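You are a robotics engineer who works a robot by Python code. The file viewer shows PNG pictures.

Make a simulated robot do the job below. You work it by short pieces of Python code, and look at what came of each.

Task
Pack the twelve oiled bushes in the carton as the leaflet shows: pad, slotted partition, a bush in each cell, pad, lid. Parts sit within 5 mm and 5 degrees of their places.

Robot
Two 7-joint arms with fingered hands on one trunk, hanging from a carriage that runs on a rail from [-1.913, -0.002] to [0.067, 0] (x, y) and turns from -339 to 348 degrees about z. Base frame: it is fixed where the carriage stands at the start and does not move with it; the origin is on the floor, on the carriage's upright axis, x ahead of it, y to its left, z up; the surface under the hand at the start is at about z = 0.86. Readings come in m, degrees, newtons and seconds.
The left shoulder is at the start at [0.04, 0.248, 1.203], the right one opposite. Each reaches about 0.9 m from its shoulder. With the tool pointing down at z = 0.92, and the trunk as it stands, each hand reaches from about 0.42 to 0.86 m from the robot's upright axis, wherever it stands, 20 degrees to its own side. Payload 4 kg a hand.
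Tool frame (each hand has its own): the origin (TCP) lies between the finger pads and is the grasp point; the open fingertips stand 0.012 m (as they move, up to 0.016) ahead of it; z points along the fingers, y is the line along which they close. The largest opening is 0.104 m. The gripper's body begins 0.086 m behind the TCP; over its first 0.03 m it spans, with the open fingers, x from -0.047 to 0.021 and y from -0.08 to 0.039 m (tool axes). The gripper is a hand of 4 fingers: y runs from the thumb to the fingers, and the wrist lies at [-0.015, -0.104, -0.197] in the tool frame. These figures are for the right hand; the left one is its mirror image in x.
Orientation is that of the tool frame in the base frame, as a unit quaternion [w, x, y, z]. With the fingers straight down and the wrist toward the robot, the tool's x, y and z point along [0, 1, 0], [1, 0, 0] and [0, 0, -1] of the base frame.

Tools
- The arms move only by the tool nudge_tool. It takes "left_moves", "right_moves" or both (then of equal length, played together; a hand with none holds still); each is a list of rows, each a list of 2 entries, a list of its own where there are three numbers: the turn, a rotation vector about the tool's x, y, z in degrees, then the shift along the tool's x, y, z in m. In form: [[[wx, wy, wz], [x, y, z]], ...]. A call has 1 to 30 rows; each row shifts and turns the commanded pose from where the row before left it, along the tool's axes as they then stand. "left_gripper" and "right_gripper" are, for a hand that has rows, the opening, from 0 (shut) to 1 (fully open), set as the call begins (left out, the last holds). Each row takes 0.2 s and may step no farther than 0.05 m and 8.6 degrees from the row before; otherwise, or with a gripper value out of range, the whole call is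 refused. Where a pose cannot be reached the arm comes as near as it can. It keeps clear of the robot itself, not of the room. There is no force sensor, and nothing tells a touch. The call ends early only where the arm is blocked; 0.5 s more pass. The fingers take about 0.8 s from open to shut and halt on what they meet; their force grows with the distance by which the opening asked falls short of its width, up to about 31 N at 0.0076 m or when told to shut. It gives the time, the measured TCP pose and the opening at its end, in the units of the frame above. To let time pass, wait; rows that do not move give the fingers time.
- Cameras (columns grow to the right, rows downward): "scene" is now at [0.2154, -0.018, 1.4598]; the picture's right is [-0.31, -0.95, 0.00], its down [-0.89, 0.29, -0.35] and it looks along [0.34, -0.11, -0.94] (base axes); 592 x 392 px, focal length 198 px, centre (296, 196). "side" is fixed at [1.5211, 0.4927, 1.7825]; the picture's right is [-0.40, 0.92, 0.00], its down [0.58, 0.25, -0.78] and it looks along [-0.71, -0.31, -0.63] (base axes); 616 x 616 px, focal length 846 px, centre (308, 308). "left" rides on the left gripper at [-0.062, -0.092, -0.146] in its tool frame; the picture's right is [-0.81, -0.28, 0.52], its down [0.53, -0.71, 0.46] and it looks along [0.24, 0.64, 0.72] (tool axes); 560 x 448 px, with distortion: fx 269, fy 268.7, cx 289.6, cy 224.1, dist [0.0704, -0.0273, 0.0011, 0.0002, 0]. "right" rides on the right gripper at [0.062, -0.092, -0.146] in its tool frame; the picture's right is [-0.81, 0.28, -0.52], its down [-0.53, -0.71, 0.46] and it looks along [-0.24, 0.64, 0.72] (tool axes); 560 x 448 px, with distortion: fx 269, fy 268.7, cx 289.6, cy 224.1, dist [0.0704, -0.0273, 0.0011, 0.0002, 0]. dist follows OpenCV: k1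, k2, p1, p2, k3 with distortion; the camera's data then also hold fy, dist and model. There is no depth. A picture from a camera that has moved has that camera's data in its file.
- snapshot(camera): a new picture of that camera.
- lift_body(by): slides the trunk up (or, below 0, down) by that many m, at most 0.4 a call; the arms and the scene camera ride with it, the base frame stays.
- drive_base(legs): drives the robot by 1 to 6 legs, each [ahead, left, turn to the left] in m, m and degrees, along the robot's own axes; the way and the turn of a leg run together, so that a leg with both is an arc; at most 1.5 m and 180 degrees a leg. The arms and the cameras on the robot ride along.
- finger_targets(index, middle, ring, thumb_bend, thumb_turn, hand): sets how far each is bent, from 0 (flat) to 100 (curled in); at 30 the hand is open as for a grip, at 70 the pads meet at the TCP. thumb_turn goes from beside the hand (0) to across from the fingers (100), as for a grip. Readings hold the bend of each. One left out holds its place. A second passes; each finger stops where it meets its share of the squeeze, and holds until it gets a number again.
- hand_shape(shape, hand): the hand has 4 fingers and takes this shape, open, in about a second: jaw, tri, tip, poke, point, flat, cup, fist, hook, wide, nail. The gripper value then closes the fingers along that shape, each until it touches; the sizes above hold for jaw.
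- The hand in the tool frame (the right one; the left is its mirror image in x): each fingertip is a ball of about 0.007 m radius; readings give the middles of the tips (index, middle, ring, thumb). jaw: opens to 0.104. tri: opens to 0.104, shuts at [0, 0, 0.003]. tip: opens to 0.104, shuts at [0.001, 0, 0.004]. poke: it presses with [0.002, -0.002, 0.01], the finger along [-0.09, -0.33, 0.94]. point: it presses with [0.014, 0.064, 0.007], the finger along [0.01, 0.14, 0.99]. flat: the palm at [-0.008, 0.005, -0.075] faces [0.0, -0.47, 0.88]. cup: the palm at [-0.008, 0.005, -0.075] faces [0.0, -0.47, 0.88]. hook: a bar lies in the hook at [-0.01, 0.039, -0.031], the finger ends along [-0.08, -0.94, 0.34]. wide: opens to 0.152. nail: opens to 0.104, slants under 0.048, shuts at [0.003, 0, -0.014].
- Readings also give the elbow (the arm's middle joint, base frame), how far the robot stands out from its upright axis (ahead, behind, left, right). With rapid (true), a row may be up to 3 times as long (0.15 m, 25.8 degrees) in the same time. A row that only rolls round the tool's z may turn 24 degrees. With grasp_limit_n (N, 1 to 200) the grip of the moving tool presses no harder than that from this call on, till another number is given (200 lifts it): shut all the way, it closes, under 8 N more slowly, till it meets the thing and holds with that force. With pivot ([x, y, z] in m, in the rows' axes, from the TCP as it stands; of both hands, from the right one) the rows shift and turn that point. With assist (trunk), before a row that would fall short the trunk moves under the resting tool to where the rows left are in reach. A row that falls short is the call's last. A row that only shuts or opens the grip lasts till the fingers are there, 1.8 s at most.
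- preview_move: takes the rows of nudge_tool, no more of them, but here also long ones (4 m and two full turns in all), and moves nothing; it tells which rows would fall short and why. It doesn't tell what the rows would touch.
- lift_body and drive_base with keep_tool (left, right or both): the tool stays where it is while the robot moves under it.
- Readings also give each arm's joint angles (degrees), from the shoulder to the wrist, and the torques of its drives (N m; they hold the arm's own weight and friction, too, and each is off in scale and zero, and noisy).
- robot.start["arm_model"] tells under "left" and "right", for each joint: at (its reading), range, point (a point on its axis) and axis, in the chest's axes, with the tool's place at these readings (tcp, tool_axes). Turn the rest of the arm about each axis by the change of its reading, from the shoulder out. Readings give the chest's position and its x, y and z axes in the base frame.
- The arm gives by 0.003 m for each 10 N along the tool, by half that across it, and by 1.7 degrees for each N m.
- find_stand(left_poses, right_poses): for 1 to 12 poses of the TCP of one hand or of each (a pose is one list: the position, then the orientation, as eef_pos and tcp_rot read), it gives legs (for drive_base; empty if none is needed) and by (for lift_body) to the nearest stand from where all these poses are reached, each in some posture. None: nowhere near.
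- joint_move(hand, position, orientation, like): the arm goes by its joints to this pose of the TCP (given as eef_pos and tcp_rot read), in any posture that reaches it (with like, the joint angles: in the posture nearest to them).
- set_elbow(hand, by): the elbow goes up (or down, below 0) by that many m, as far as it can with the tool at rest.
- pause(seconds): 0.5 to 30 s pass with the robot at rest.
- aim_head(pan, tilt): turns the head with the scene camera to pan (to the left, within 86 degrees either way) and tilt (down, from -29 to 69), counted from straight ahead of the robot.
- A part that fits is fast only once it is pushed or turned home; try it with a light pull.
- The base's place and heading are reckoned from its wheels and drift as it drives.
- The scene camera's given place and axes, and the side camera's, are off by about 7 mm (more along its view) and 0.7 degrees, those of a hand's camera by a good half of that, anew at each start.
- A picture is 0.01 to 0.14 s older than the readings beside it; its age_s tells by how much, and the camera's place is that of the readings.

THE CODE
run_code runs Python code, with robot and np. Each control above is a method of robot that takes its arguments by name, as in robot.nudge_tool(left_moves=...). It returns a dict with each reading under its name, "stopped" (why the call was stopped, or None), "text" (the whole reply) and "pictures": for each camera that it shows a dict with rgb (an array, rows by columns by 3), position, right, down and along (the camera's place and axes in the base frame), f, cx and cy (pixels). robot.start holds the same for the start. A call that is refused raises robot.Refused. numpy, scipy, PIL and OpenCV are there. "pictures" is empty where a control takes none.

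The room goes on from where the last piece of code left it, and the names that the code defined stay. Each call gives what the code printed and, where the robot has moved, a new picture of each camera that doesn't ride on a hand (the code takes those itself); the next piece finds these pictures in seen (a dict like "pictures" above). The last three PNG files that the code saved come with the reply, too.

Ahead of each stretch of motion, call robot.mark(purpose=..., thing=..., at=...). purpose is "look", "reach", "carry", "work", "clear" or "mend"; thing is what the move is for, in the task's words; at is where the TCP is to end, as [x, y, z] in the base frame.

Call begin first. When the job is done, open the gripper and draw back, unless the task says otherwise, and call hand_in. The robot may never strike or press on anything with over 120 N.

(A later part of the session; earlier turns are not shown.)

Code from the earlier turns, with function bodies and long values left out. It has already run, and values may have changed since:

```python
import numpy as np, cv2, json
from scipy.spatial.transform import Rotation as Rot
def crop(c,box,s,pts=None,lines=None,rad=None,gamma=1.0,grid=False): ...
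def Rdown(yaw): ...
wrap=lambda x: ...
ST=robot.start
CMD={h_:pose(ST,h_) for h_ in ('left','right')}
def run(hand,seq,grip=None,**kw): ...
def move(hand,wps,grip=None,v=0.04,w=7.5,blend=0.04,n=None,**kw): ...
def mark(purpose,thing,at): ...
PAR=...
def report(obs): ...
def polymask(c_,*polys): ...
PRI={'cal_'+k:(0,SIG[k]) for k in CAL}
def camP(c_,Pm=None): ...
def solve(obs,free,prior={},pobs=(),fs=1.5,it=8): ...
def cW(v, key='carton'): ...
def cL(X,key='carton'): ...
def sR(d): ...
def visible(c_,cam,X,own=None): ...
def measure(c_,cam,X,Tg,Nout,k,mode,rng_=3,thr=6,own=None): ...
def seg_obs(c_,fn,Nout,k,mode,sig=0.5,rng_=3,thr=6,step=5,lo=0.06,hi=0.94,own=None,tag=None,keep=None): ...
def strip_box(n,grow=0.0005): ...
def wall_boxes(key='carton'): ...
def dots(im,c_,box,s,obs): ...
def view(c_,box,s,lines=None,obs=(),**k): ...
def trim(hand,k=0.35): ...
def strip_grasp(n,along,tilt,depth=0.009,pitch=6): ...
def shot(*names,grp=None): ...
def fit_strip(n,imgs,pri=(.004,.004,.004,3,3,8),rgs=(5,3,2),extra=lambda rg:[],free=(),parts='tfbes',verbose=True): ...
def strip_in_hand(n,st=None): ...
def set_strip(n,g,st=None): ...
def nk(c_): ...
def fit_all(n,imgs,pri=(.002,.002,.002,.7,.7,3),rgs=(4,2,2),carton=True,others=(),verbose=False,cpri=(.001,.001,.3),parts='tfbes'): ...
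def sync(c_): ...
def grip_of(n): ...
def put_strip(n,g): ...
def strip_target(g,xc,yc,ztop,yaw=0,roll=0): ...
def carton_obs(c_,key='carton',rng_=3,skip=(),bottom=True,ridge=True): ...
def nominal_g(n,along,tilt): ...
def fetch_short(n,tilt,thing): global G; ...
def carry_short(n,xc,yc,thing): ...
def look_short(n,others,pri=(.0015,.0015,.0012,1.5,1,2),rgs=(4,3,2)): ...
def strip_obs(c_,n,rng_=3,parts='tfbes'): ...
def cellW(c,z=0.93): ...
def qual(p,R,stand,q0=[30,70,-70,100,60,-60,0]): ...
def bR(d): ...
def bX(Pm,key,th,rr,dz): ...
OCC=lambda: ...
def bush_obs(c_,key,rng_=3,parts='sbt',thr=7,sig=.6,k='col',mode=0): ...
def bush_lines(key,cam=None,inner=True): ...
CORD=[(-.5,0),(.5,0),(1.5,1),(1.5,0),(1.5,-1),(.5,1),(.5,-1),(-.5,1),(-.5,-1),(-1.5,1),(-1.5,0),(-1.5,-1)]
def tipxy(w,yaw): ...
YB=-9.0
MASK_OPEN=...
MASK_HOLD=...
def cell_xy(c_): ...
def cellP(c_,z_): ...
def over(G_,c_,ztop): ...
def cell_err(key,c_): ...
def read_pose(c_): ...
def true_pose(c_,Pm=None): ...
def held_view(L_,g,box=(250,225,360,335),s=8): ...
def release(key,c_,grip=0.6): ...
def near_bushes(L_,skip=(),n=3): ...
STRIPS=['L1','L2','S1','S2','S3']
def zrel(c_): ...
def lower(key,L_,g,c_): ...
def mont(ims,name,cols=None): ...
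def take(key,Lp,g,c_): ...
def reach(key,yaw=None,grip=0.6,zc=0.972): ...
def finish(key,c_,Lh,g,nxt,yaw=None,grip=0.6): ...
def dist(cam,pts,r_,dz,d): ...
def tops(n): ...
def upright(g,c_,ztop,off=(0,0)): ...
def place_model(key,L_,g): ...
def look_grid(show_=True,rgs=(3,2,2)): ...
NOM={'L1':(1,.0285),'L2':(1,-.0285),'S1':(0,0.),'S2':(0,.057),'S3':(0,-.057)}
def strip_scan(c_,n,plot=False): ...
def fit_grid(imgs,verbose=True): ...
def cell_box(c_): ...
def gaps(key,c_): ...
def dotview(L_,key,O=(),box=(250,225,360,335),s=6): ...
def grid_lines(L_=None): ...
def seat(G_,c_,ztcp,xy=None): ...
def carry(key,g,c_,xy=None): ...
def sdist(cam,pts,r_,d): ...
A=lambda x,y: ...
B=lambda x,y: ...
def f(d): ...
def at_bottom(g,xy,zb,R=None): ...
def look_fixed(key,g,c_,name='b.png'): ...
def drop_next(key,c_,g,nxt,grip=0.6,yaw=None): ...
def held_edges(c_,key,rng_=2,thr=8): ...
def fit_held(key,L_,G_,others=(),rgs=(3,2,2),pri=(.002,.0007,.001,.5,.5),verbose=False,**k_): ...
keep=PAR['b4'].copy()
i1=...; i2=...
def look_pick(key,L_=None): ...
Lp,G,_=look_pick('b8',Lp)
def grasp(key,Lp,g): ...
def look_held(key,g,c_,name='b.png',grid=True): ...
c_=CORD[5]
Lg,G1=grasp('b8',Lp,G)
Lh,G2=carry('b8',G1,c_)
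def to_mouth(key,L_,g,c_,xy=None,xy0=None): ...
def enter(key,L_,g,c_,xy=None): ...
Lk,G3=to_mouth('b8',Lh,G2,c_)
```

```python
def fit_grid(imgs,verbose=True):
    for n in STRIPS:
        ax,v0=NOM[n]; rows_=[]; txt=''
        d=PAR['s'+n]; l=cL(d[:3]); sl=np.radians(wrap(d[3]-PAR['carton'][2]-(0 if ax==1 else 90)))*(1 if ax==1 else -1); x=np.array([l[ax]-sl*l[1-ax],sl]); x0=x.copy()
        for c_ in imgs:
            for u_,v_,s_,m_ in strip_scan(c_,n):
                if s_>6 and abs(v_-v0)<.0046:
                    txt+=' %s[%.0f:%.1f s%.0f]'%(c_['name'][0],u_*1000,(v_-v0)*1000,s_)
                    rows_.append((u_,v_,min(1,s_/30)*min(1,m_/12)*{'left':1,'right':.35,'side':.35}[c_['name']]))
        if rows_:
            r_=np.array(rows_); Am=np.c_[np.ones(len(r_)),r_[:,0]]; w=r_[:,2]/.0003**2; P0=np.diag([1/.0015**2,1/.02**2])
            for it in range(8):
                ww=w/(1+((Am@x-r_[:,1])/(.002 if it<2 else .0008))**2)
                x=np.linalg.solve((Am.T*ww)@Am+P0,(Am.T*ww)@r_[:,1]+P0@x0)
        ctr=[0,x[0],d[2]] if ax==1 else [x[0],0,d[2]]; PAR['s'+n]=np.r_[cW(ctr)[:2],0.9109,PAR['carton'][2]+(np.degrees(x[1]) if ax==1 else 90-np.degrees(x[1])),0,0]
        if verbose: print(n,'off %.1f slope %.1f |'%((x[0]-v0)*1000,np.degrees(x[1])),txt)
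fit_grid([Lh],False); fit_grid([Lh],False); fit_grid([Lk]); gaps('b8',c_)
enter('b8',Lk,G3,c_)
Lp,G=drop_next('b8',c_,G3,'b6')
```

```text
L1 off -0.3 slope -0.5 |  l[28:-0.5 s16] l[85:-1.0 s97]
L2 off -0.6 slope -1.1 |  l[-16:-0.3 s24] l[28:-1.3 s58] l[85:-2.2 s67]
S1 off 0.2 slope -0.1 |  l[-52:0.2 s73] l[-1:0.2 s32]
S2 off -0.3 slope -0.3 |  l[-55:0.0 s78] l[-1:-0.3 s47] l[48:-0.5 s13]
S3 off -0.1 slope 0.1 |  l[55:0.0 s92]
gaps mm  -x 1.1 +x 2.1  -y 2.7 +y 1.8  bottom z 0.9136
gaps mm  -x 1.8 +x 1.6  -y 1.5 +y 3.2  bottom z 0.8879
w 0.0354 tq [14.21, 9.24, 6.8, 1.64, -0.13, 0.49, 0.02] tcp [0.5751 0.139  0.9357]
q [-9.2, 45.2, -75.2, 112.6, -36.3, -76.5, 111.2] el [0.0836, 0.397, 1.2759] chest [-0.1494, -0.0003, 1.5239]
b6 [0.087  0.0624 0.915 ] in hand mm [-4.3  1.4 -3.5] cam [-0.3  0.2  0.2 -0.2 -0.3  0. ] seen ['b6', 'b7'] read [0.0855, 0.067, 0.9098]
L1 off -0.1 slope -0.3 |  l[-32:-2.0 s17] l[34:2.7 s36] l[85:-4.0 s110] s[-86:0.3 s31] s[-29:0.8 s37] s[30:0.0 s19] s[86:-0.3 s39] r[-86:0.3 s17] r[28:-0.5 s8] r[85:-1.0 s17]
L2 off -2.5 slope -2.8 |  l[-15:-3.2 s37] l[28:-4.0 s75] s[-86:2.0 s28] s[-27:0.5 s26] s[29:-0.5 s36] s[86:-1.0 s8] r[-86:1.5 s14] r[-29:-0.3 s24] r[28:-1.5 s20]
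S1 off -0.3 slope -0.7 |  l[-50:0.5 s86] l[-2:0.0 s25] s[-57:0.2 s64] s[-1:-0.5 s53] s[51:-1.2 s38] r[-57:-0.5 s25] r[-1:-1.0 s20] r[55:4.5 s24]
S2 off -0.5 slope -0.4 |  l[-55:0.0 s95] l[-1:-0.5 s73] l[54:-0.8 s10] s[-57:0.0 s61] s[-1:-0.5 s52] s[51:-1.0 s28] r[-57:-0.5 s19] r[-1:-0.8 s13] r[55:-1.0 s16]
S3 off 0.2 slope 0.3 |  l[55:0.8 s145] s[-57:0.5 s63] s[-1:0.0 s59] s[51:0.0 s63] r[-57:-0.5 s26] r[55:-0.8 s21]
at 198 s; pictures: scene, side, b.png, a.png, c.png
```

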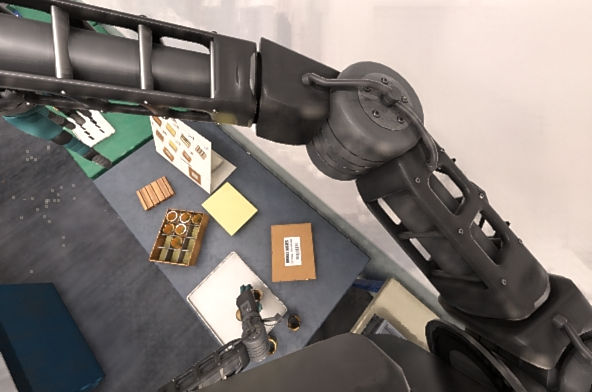

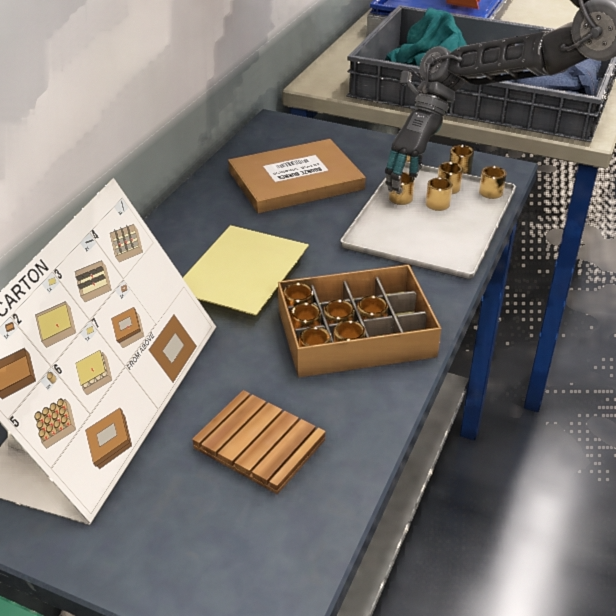

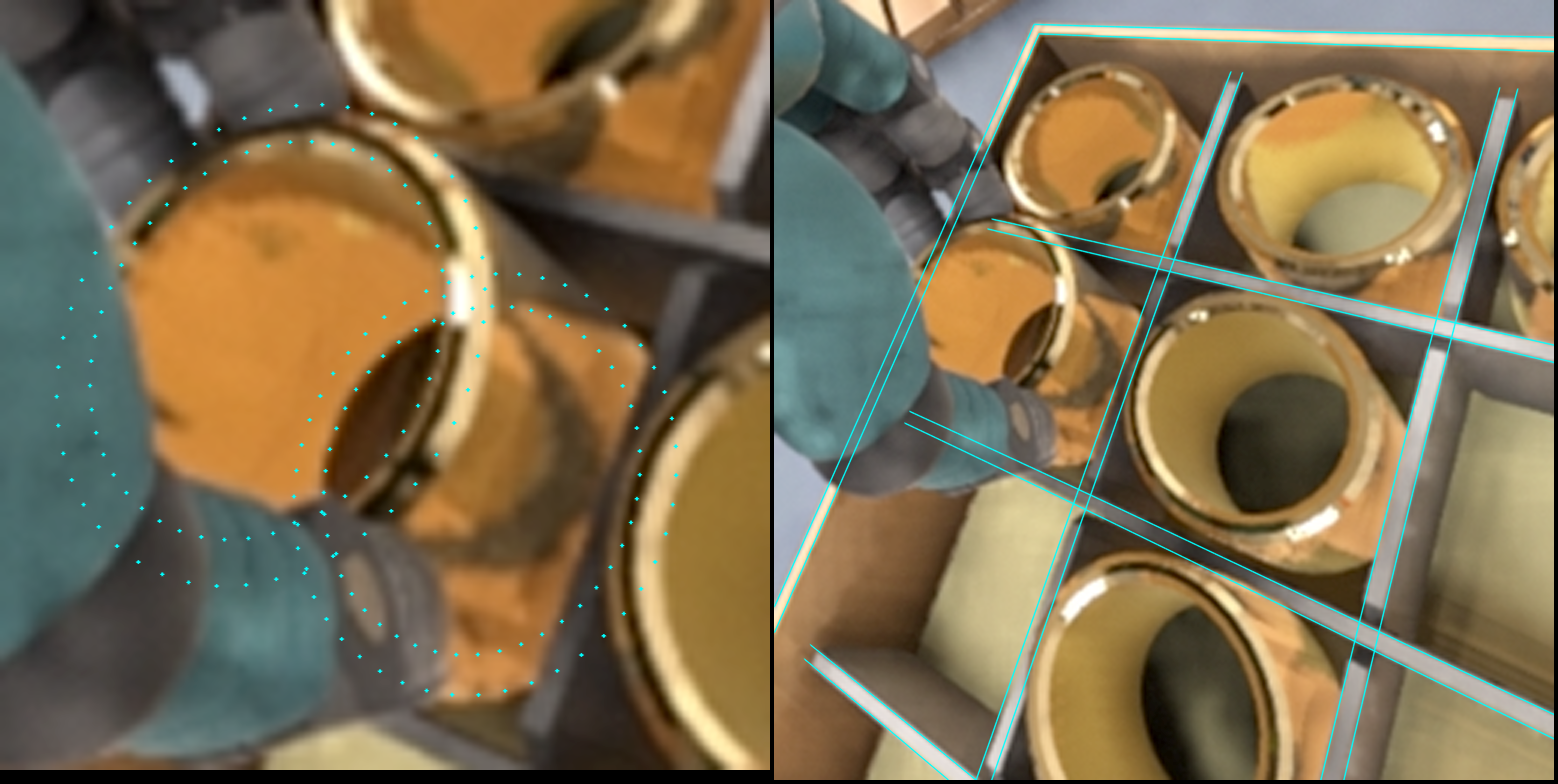

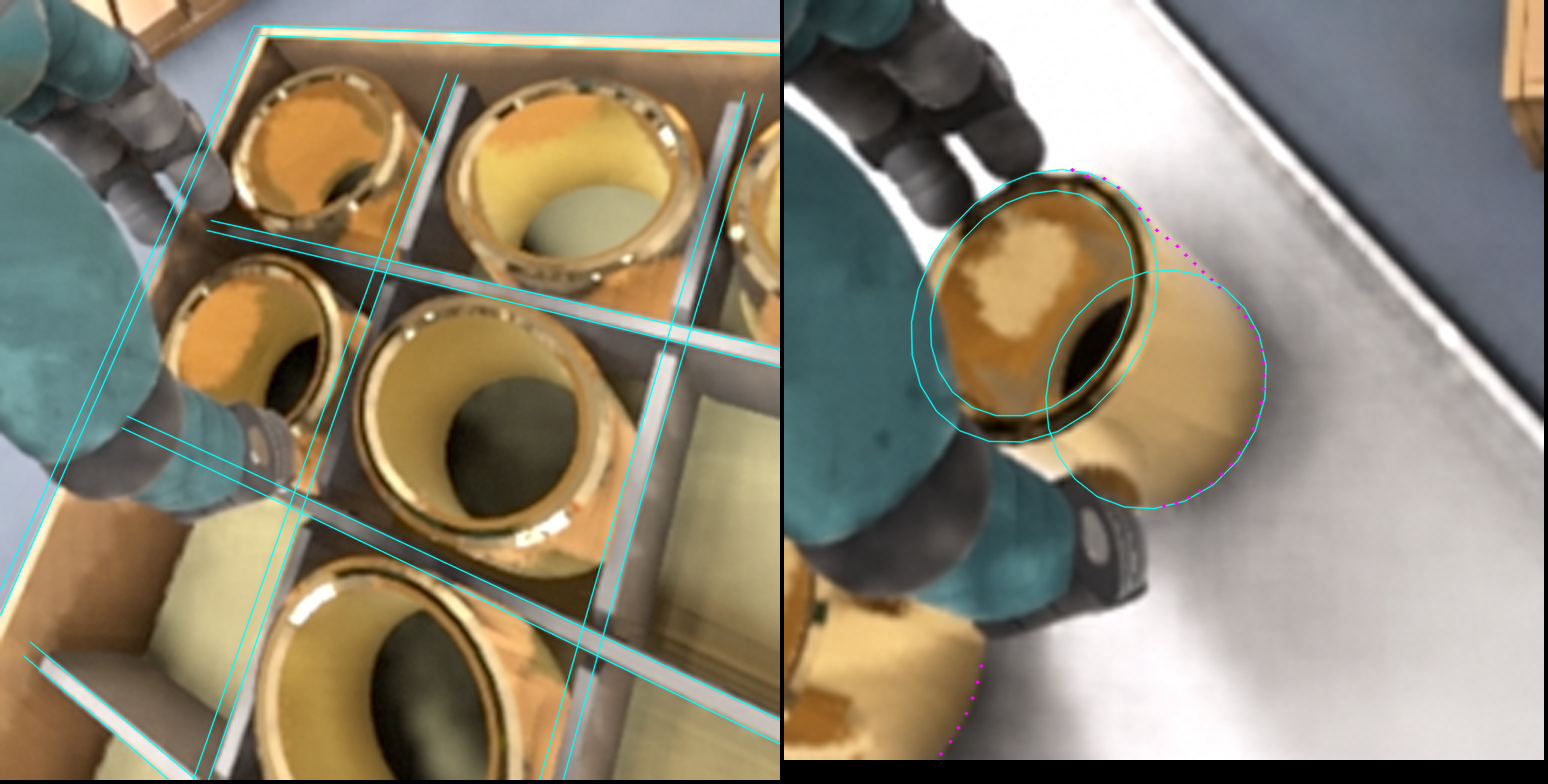

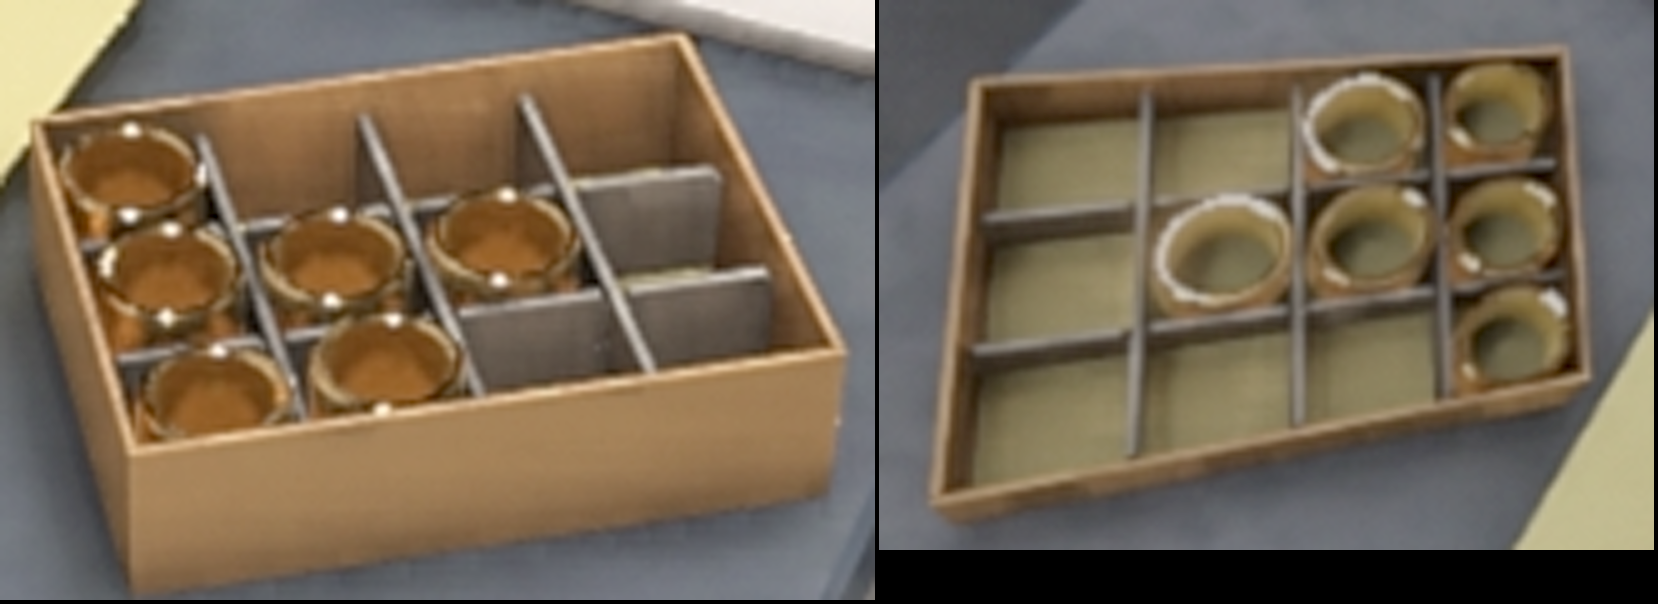

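```python
fit_grid([Lk],False); fit_grid([Lk],False); fit_grid([Lk],False)
Dg,Rg=shot('side','right'); O=carton_obs(Rg,rng_=2); solve(O,[nk(Rg)],dict(PRI)); fit_grid([Dg,Rg])
def drop_next(key,c_,g,nxt,grip=0.6,yaw=None):
    L2=look_fixed(key,g,c_); sync(L2)
    d=PAR[key]; off=np.abs(cL(d[:3])[:2]-np.array(c_)*.057).max()
    if off>0.0045 or abs(CMD['left'][0][2]-zrel(c_))>0.003 or ST['stopped'] or np.abs(PAR[nk(L2)][:3]).max()>.0025: raise RuntimeError('check before release')
    release(key,c_,0.5); La=shot('left'); polymask(La,MASK_OPEN)
    if nxt is None: mont([crop(La,(220,170,480,430),3,gamma=.75)],'a.png'); return La,None
    reach(nxt,yaw,grip); print('q',ST['left_joint angles'],'el',ST['left_elbow'],'chest',ST['chest position'])
    Lp,G_,im2=look_pick(nxt); Dg,Rg=shot('side','right'); O=carton_obs(Rg,rng_=2); solve(O,[nk(Rg)],dict(PRI)); fit_grid([Dg,Rg])
    mont([crop(La,(220,170,480,430),3,gamma=.75),im2],'a.png'); mont([crop(camP(Dg),(272,258,447,378),5,gamma=.75),crop(camP(Rg),(25,245,180,355),5,gamma=.7)],'c.png')
    return Lp,G_
sync(Lp); t=np.r_[PAR['b6'][:2],0.9149-0.0032]; mark('reach','oiled bush',t)
move('left',[(t,Rdown(YB))],v=0.005)
Lp,G,im=look_pick('b6')
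c_=CORD[6]; print(cell_box(c_))
Lg,G1=grasp('b6',Lp,G); Lh,G2=carry('b6',G1,c_)
```

```text
L1 off 0.0 slope -0.3 |  s[-86:0.3 s31] s[-29:0.8 s37] s[30:0.0 s18] s[86:-0.3 s38] r[-86:0.3 s17] r[28:-0.5 s9] r[85:-1.0 s20]
L2 off -0.2 slope -1.2 |  s[-86:2.0 s28] s[-27:0.5 s25] s[29:-0.5 s35] s[86:-1.0 s7] r[-86:1.5 s15] r[-29:-0.3 s26] r[28:-1.3 s22]
S1 off -0.6 slope -0.5 |  s[-57:0.2 s63] s[-1:-0.5 s52] s[51:-1.2 s38] r[-57:-0.5 s28] r[-1:-1.0 s22] r[55:4.5 s26]
S2 off -0.6 slope -0.4 |  s[-57:0.0 s61] s[-1:-0.5 s53] s[51:-1.0 s27] r[-57:-0.5 s20] r[-1:-0.8 s13] r[55:-1.0 s18]
S3 off -0.1 slope -0.2 |  s[-57:0.5 s63] s[-1:0.0 s59] s[51:0.0 s63] r[-57:-0.3 s28] r[55:-0.8 s23]
b6 [0.0867 0.0621 0.915 ] in hand mm [-0.5  0.1 -2.5] cam [ 0.1  0.4 -0.1  0.8  0.6  1.1] seen ['b6', 'b7'] read [0.0863, 0.0643, 0.9114]
[[ 0.0014 -0.084 ]
 [ 0.0553 -0.0308]]
b6 in hand mm [ 0.5 -0.  -2.6] axis [-0.09  0.23] bottom [ 0.5 -0.2 46. ] cam [ 0.   0.3 -0.1  0.8  0.9  1.1]
b6 in hand mm [-0.4 -0.1 -1.9] axis [0.18 0.29] bottom [-0.6 -0.4 46.7] cam [ 0.5  0.6  0.5  0.5 -0.7  0.8]
L1 off -1.1 slope -0.2 |  l[-86:-0.8 s84] l[-43:-1.0 s34]
L2 off -1.2 slope -1.2 |  l[-78:0.5 s57] l[-37:-0.5 s74]
S1 off -0.5 slope -0.6 |  l[-70:0.2 s39]
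S2 off -0.2 slope -0.7 |  l[-68:0.8 s9]
S3 off -0.0 slope -0.3 |  l[-56:0.3 s102] l[-1:0.0 s109] l[55:-0.3 s116]
gaps mm  -x 3.8 +x 0.6  -y 0.6 +y 1.6  bottom z 0.9266
w 0.0345 q [22.4, 53.8, -56.5, 89.5, 13.5, -48.3, 75.1] tq [11.18, 8.91, 8.09, 3.84, -0.59, 0.09, 0.09] chest [-0.1495, -0.0003, 1.5247]
at 204 s; pictures: scene, side, b.png
```

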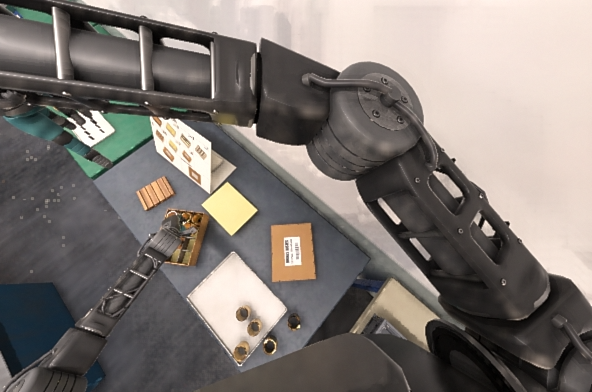

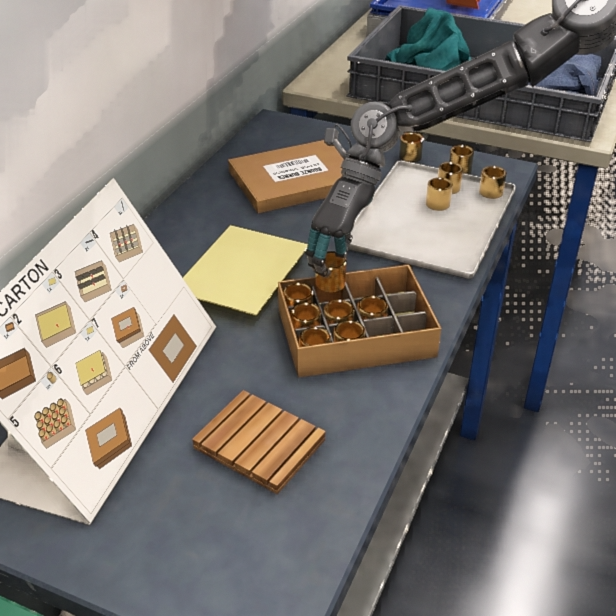

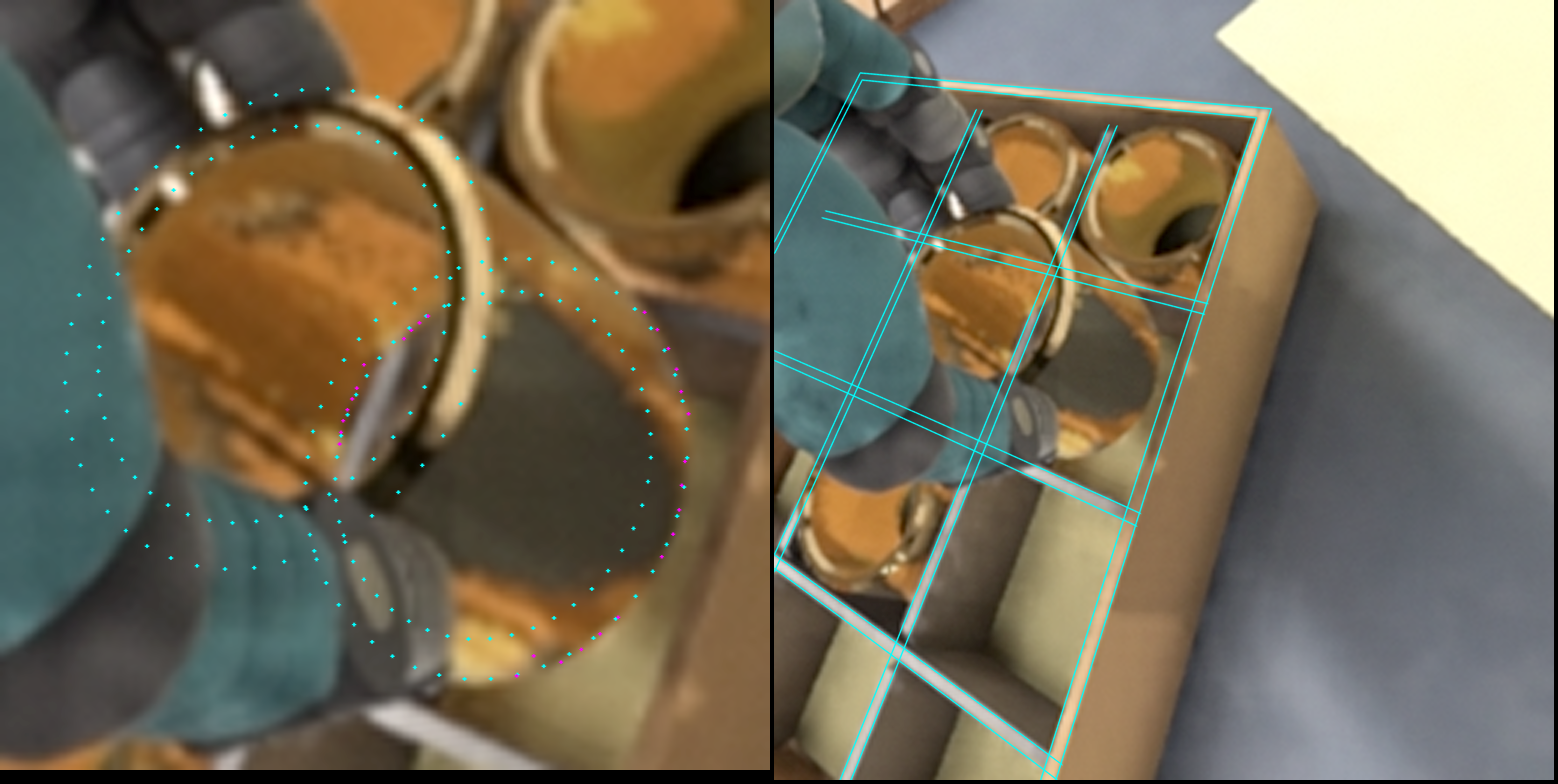

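```python
bx=cell_box(c_); cx=cell_xy(c_)[0]
Lk,G3=to_mouth('b6',Lh,G2,c_,xy=np.array([cx,bx[0,1]+.025+.0006]),xy0=np.array([cx,bx[0,1]+.025+.0018]))
```

```text
b6 in hand mm [-1.2 -0.  -1.7] axis [0.47 0.43] bottom [-1.6 -0.4 46.9] cam [ 0.4  0.2  1.3 -0.1 -1.4  1.6]
L1 off -1.2 slope -0.3 |  l[-86:-0.8 s91] l[-44:-1.0 s55]
L2 off -1.6 slope -1.7 |  l[-78:0.8 s66] l[-39:-0.5 s92]
S1 off -1.5 slope 0.2 |  l[-73:-2.3 s7]
S2 off 0.0 slope -0.8 |  l[-65:1.0 s8]
S3 off 0.1 slope -0.1 |  l[-56:0.3 s110] l[-1:0.0 s129] l[55:0.0 s135]
gaps mm  -x 3.8 +x 2.8  -y 0.7 +y 0.9  bottom z 0.9133
w 0.0345 q [21.7, 52.7, -56.6, 87.4, 12.2, -46.9, 75.5] tq [11.44, 8.08, 7.74, 3.39, -0.58, 0.27, 0.1] chest [-0.1494, -0.0003, 1.5247]
at 206 s; pictures: scene, side, b.png
```

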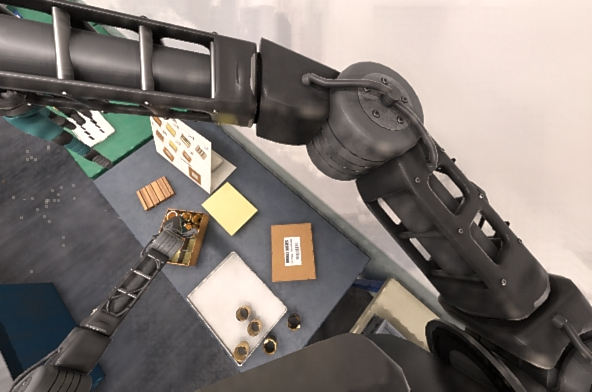

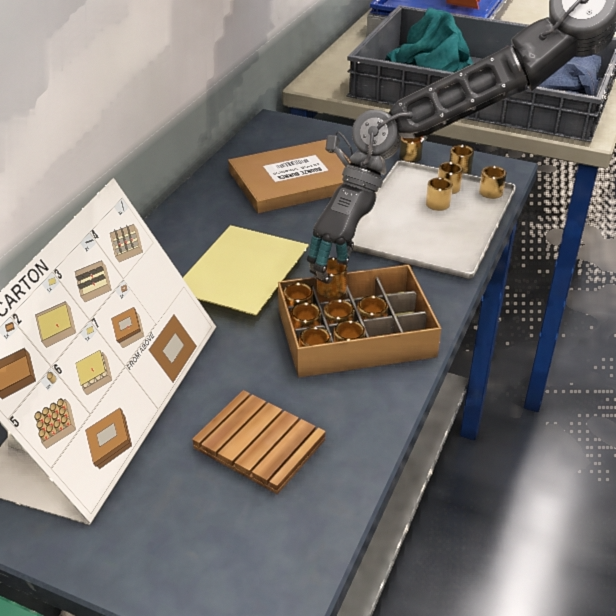

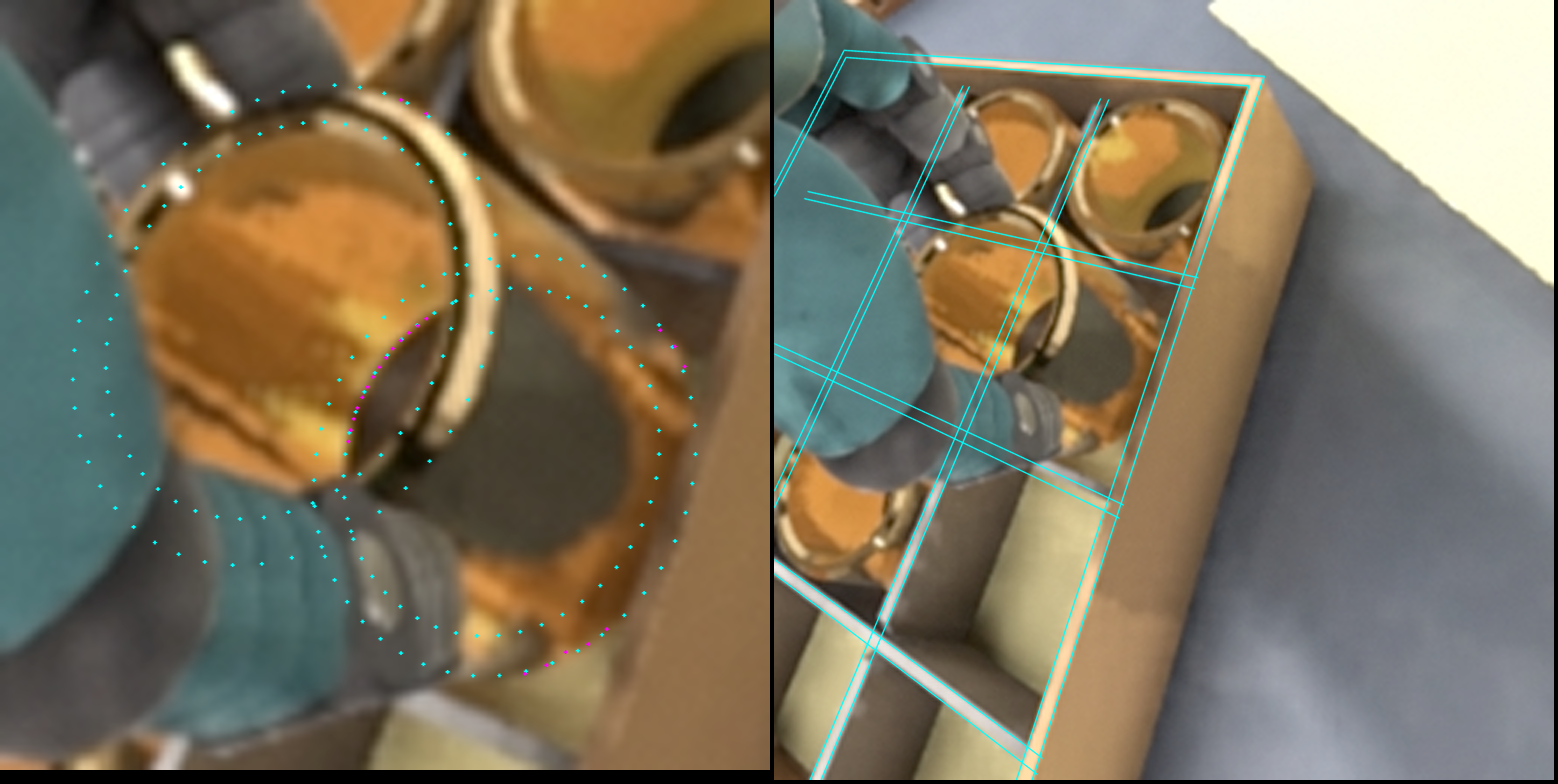

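```python
def bottom_xy(key): d=PAR[key]; return cL(d[:3]+bR(d)@[0,0,-0.0493])[:2]
print(bottom_xy('b6'))
for k_ in ('b7','b9','b10'):
    print(k_,PAR[k_][:3],[round(min(np.linalg.norm(PAR[k_][:2]+tipxy(0.059,yaw)-PAR[m][:2],axis=1).min()-.032 for m in ('b7','b9','b10','b12') if m!=k_)*1000,1) for yaw in (-45,-35,-25,-9,20,30,40)])
enter('b6',Lk,G3,c_,xy=bottom_xy('b6'))
Lp,G=drop_next('b6',c_,G3,'b7',grip=0.57,yaw=-33)
```

```text
[ 0.0286 -0.0583]
b7 [0.0772 0.1383 0.915 ] [np.float64(15.2), np.float64(9.1), np.float64(3.7), np.float64(-1.9), np.float64(2.5), np.float64(7.6), np.float64(13.5)]
b9 [0.0109 0.1397 0.9149] [np.float64(7.2), np.float64(2.1), np.float64(-1.5), np.float64(-2.5), np.float64(-2.1), np.float64(1.0), np.float64(5.7)]
b10 [-0.0094  0.2261  0.9149] [np.float64(22.8), np.float64(26.9), np.float64(32.0), np.float64(41.7), np.float64(46.0), np.float64(41.8), np.float64(38.8)]
gaps mm  -x 4.4 +x 3.9  -y 1.4 +y 0.2  bottom z 0.8881
w 0.0345 tq [11.33, 8.19, 7.41, 3.36, -0.48, 0.27, 0.05] tcp [0.4837 0.0751 0.9357]
q [-17.0, 60.0, -72.6, 114.9, -47.9, -55.6, 106.5] el [0.0953, 0.4539, 1.3414] chest [-0.1494, -0.0003, 1.5244]
b7 [0.0767 0.1389 0.915 ] in hand mm [ 1.2 -0.2 -4.2] cam [ 0.3 -0.1  0.2 -0.8  1.3  0.3] seen ['b7', 'b9'] read [0.077, 0.1382, 0.9101]
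L1 off -0.0 slope -0.2 |  s[-86:0.3 s31] s[-29:0.8 s35] s[30:0.0 s18] s[86:-0.3 s39] r[-86:0.0 s14] r[28:-0.5 s8] r[85:-1.0 s15]
L2 off -0.1 slope -1.1 |  s[-86:2.0 s30] s[-27:0.5 s28] s[29:-0.3 s23] s[86:-0.8 s9] r[-86:1.3 s13] r[-29:-0.3 s24] r[28:-1.0 s18] r[85:1.0 s6]
S1 off -0.9 slope -0.3 |  s[-57:-0.2 s36] s[-1:-0.8 s58] s[51:-1.2 s42] r[-57:-1.0 s12] r[-1:-1.2 s24] r[55:4.5 s23]
S2 off -0.5 slope -0.6 |  s[-57:0.0 s57] s[-1:-0.5 s52] s[51:-1.0 s33] r[-57:0.0 s20] r[-1:-0.8 s11] r[55:-1.0 s15]
S3 off -0.1 slope -0.3 |  s[-57:0.5 s66] s[-1:0.0 s60] s[51:0.0 s67] r[-57:-0.5 s21] r[55:-1.0 s23]
at 212 s; pictures: scene, side, b.png, a.png, c.png
```

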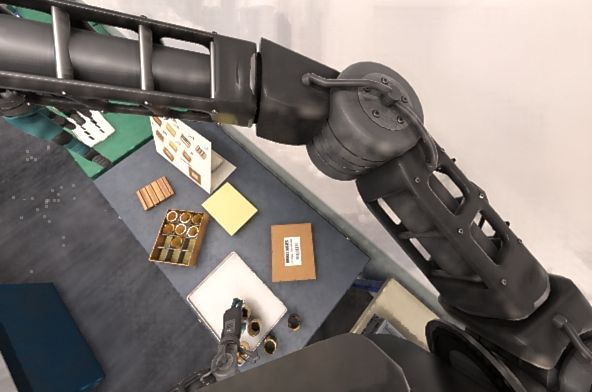

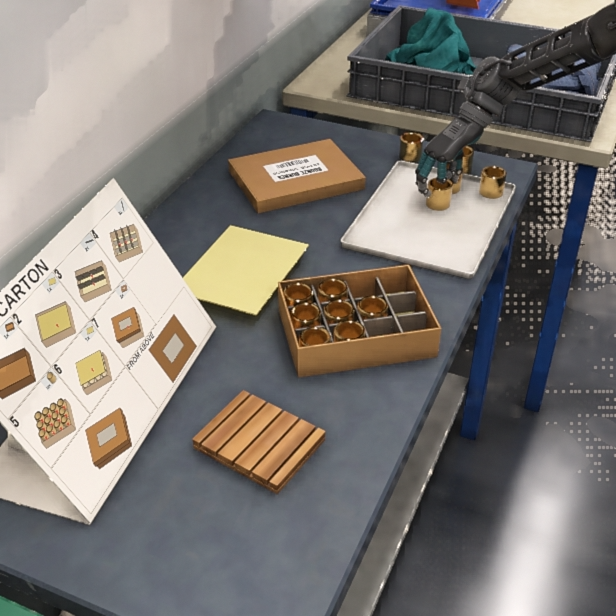

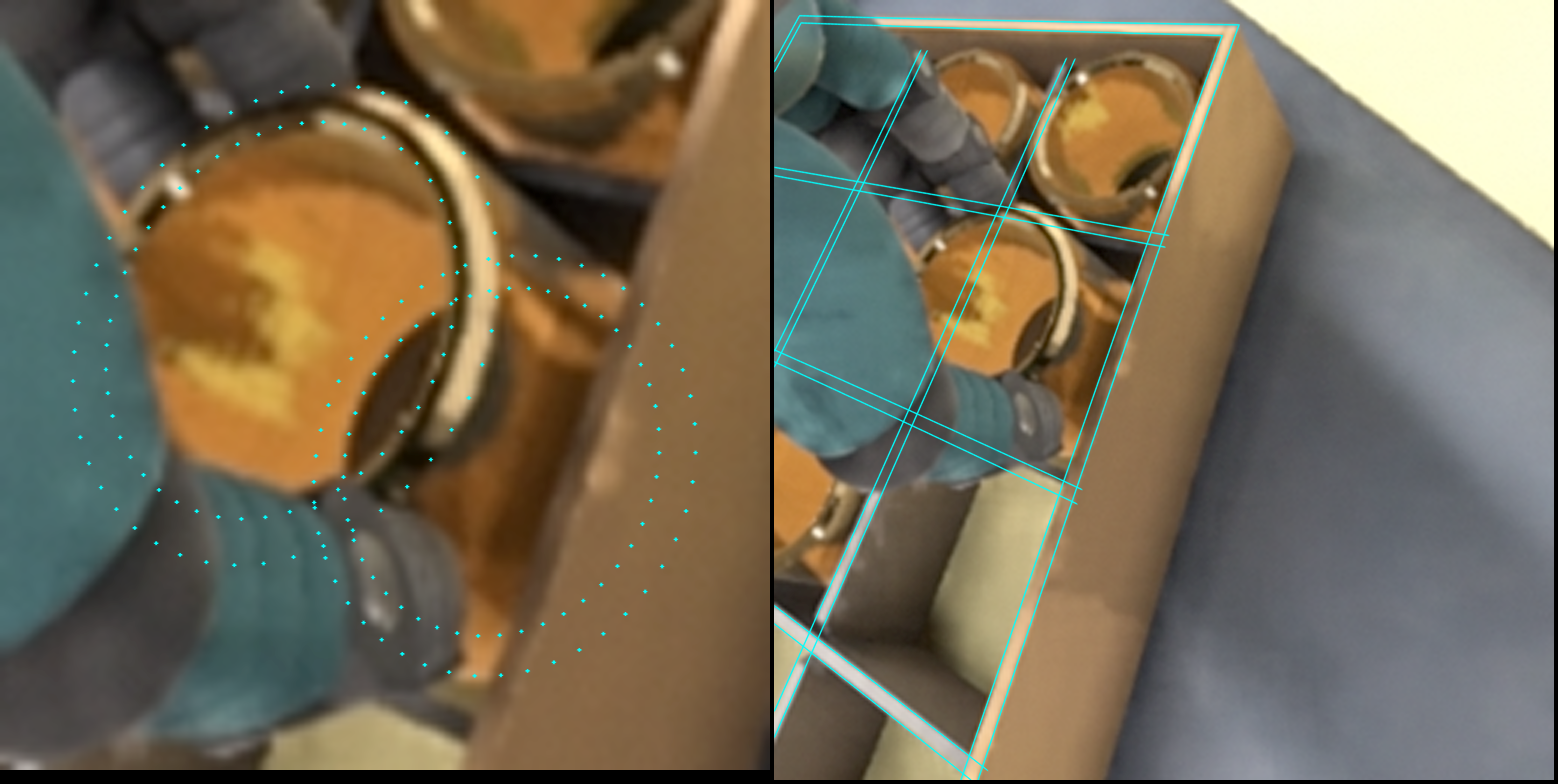

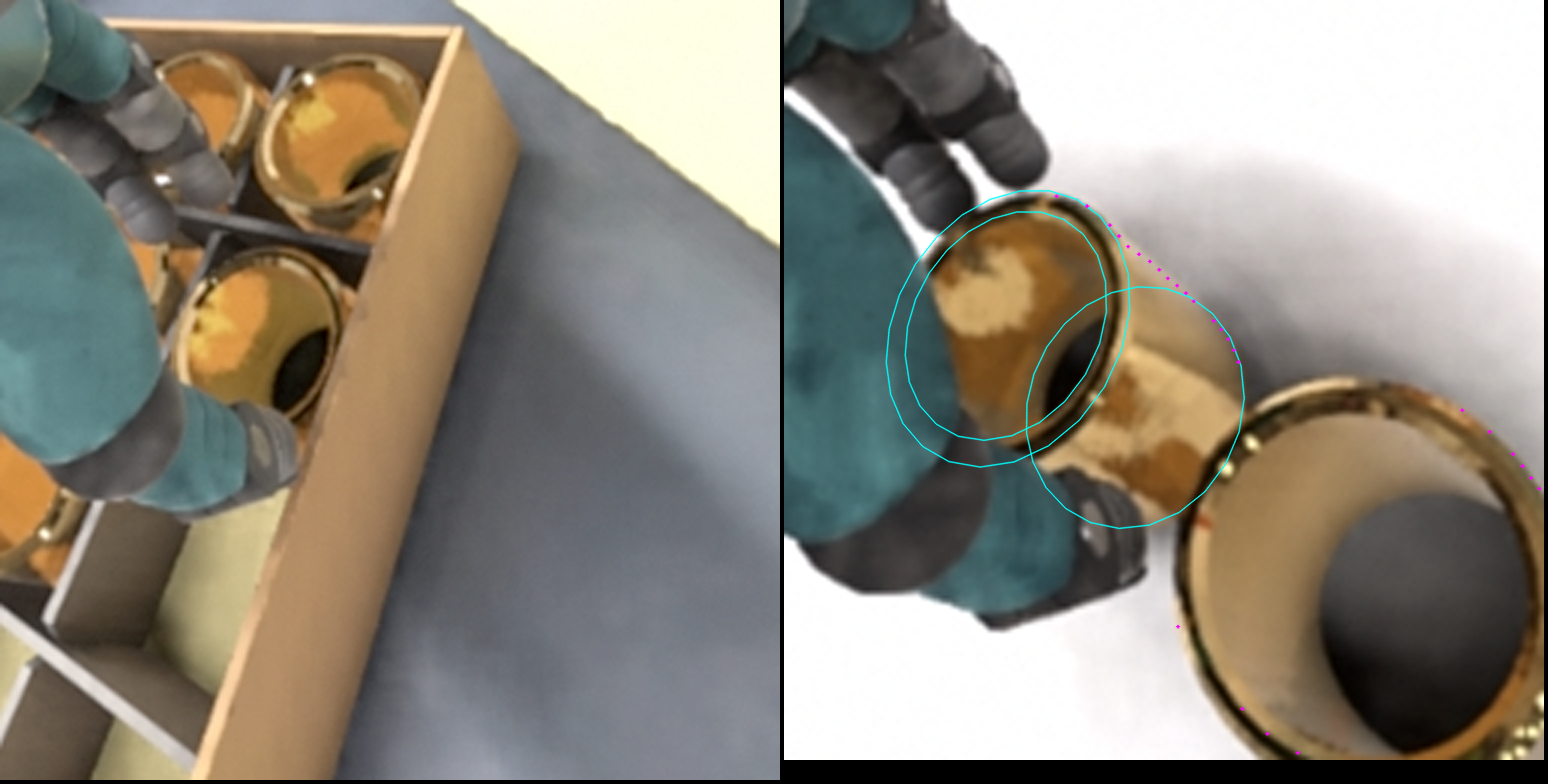

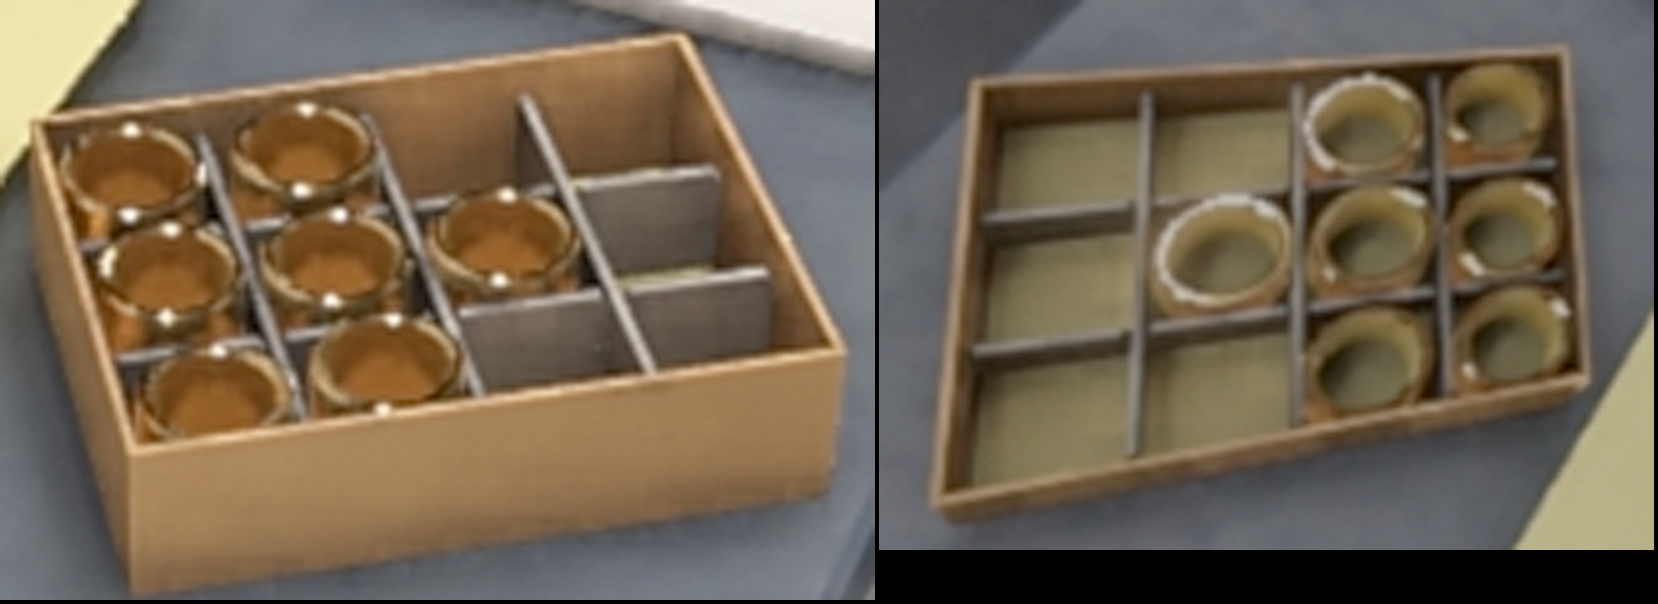

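```python
_scan=strip_scan
def strip_scan(c_,n,plot=False): return [r_ for r_ in _scan(c_,n) if c_['name']!='left' or r_[2]>=20]
c_=CORD[7]; print(cell_box(c_))
Lg,G1=grasp('b7',Lp,G); Lh,G2=carry('b7',G1,c_)
```

```text
[[-0.0558  0.0301]
 [-0.0027  0.084 ]]
b7 in hand mm [ 2.  -0.5 -3.6] axis [-0.09 -0.07] bottom [ 2.1 -0.4 45. ] cam [ 0.1  0.   0.  -0.7  0.9  0.3]
b7 in hand mm [ 1.9 -0.4 -2.8] axis [ 0.33 -0.1 ] bottom [ 1.6 -0.4 45.8] cam [ 0.1  0.4  0.5  0.9 -0.5  0.6]
L1 off -0.8 slope -0.3 |  l[-86:-0.3 s51] l[28:-1.0 s41] l[85:-1.3 s104]
L2 off -0.9 slope -1.1 |  l[-74:0.5 s75] l[-29:-0.3 s62] l[28:-1.5 s88] l[85:-2.5 s79]
S1 off -0.7 slope -0.3 |  l[-57:-0.5 s68] l[-1:-0.2 s37] l[46:-1.2 s20]
S2 off -0.6 slope -0.4 |  l[-55:-0.3 s106] l[-1:-0.5 s91] l[55:-1.0 s82]
S3 off -0.2 slope -0.5 |  l[-54:0.3 s77] l[-1:-0.3 s44]
gaps mm  -x 3.6 +x 0.1  -y 1.4 +y 3.2  bottom z 0.9307
w 0.0347 q [22.4, 62.6, -56.0, 79.9, 26.2, -32.3, 64.6] tq [11.58, 11.83, 7.88, 1.65, -0.2, 0.41, 0.03] chest [-0.1495, -0.0003, 1.5242]
at 218 s; pictures: scene, side, b.png
```

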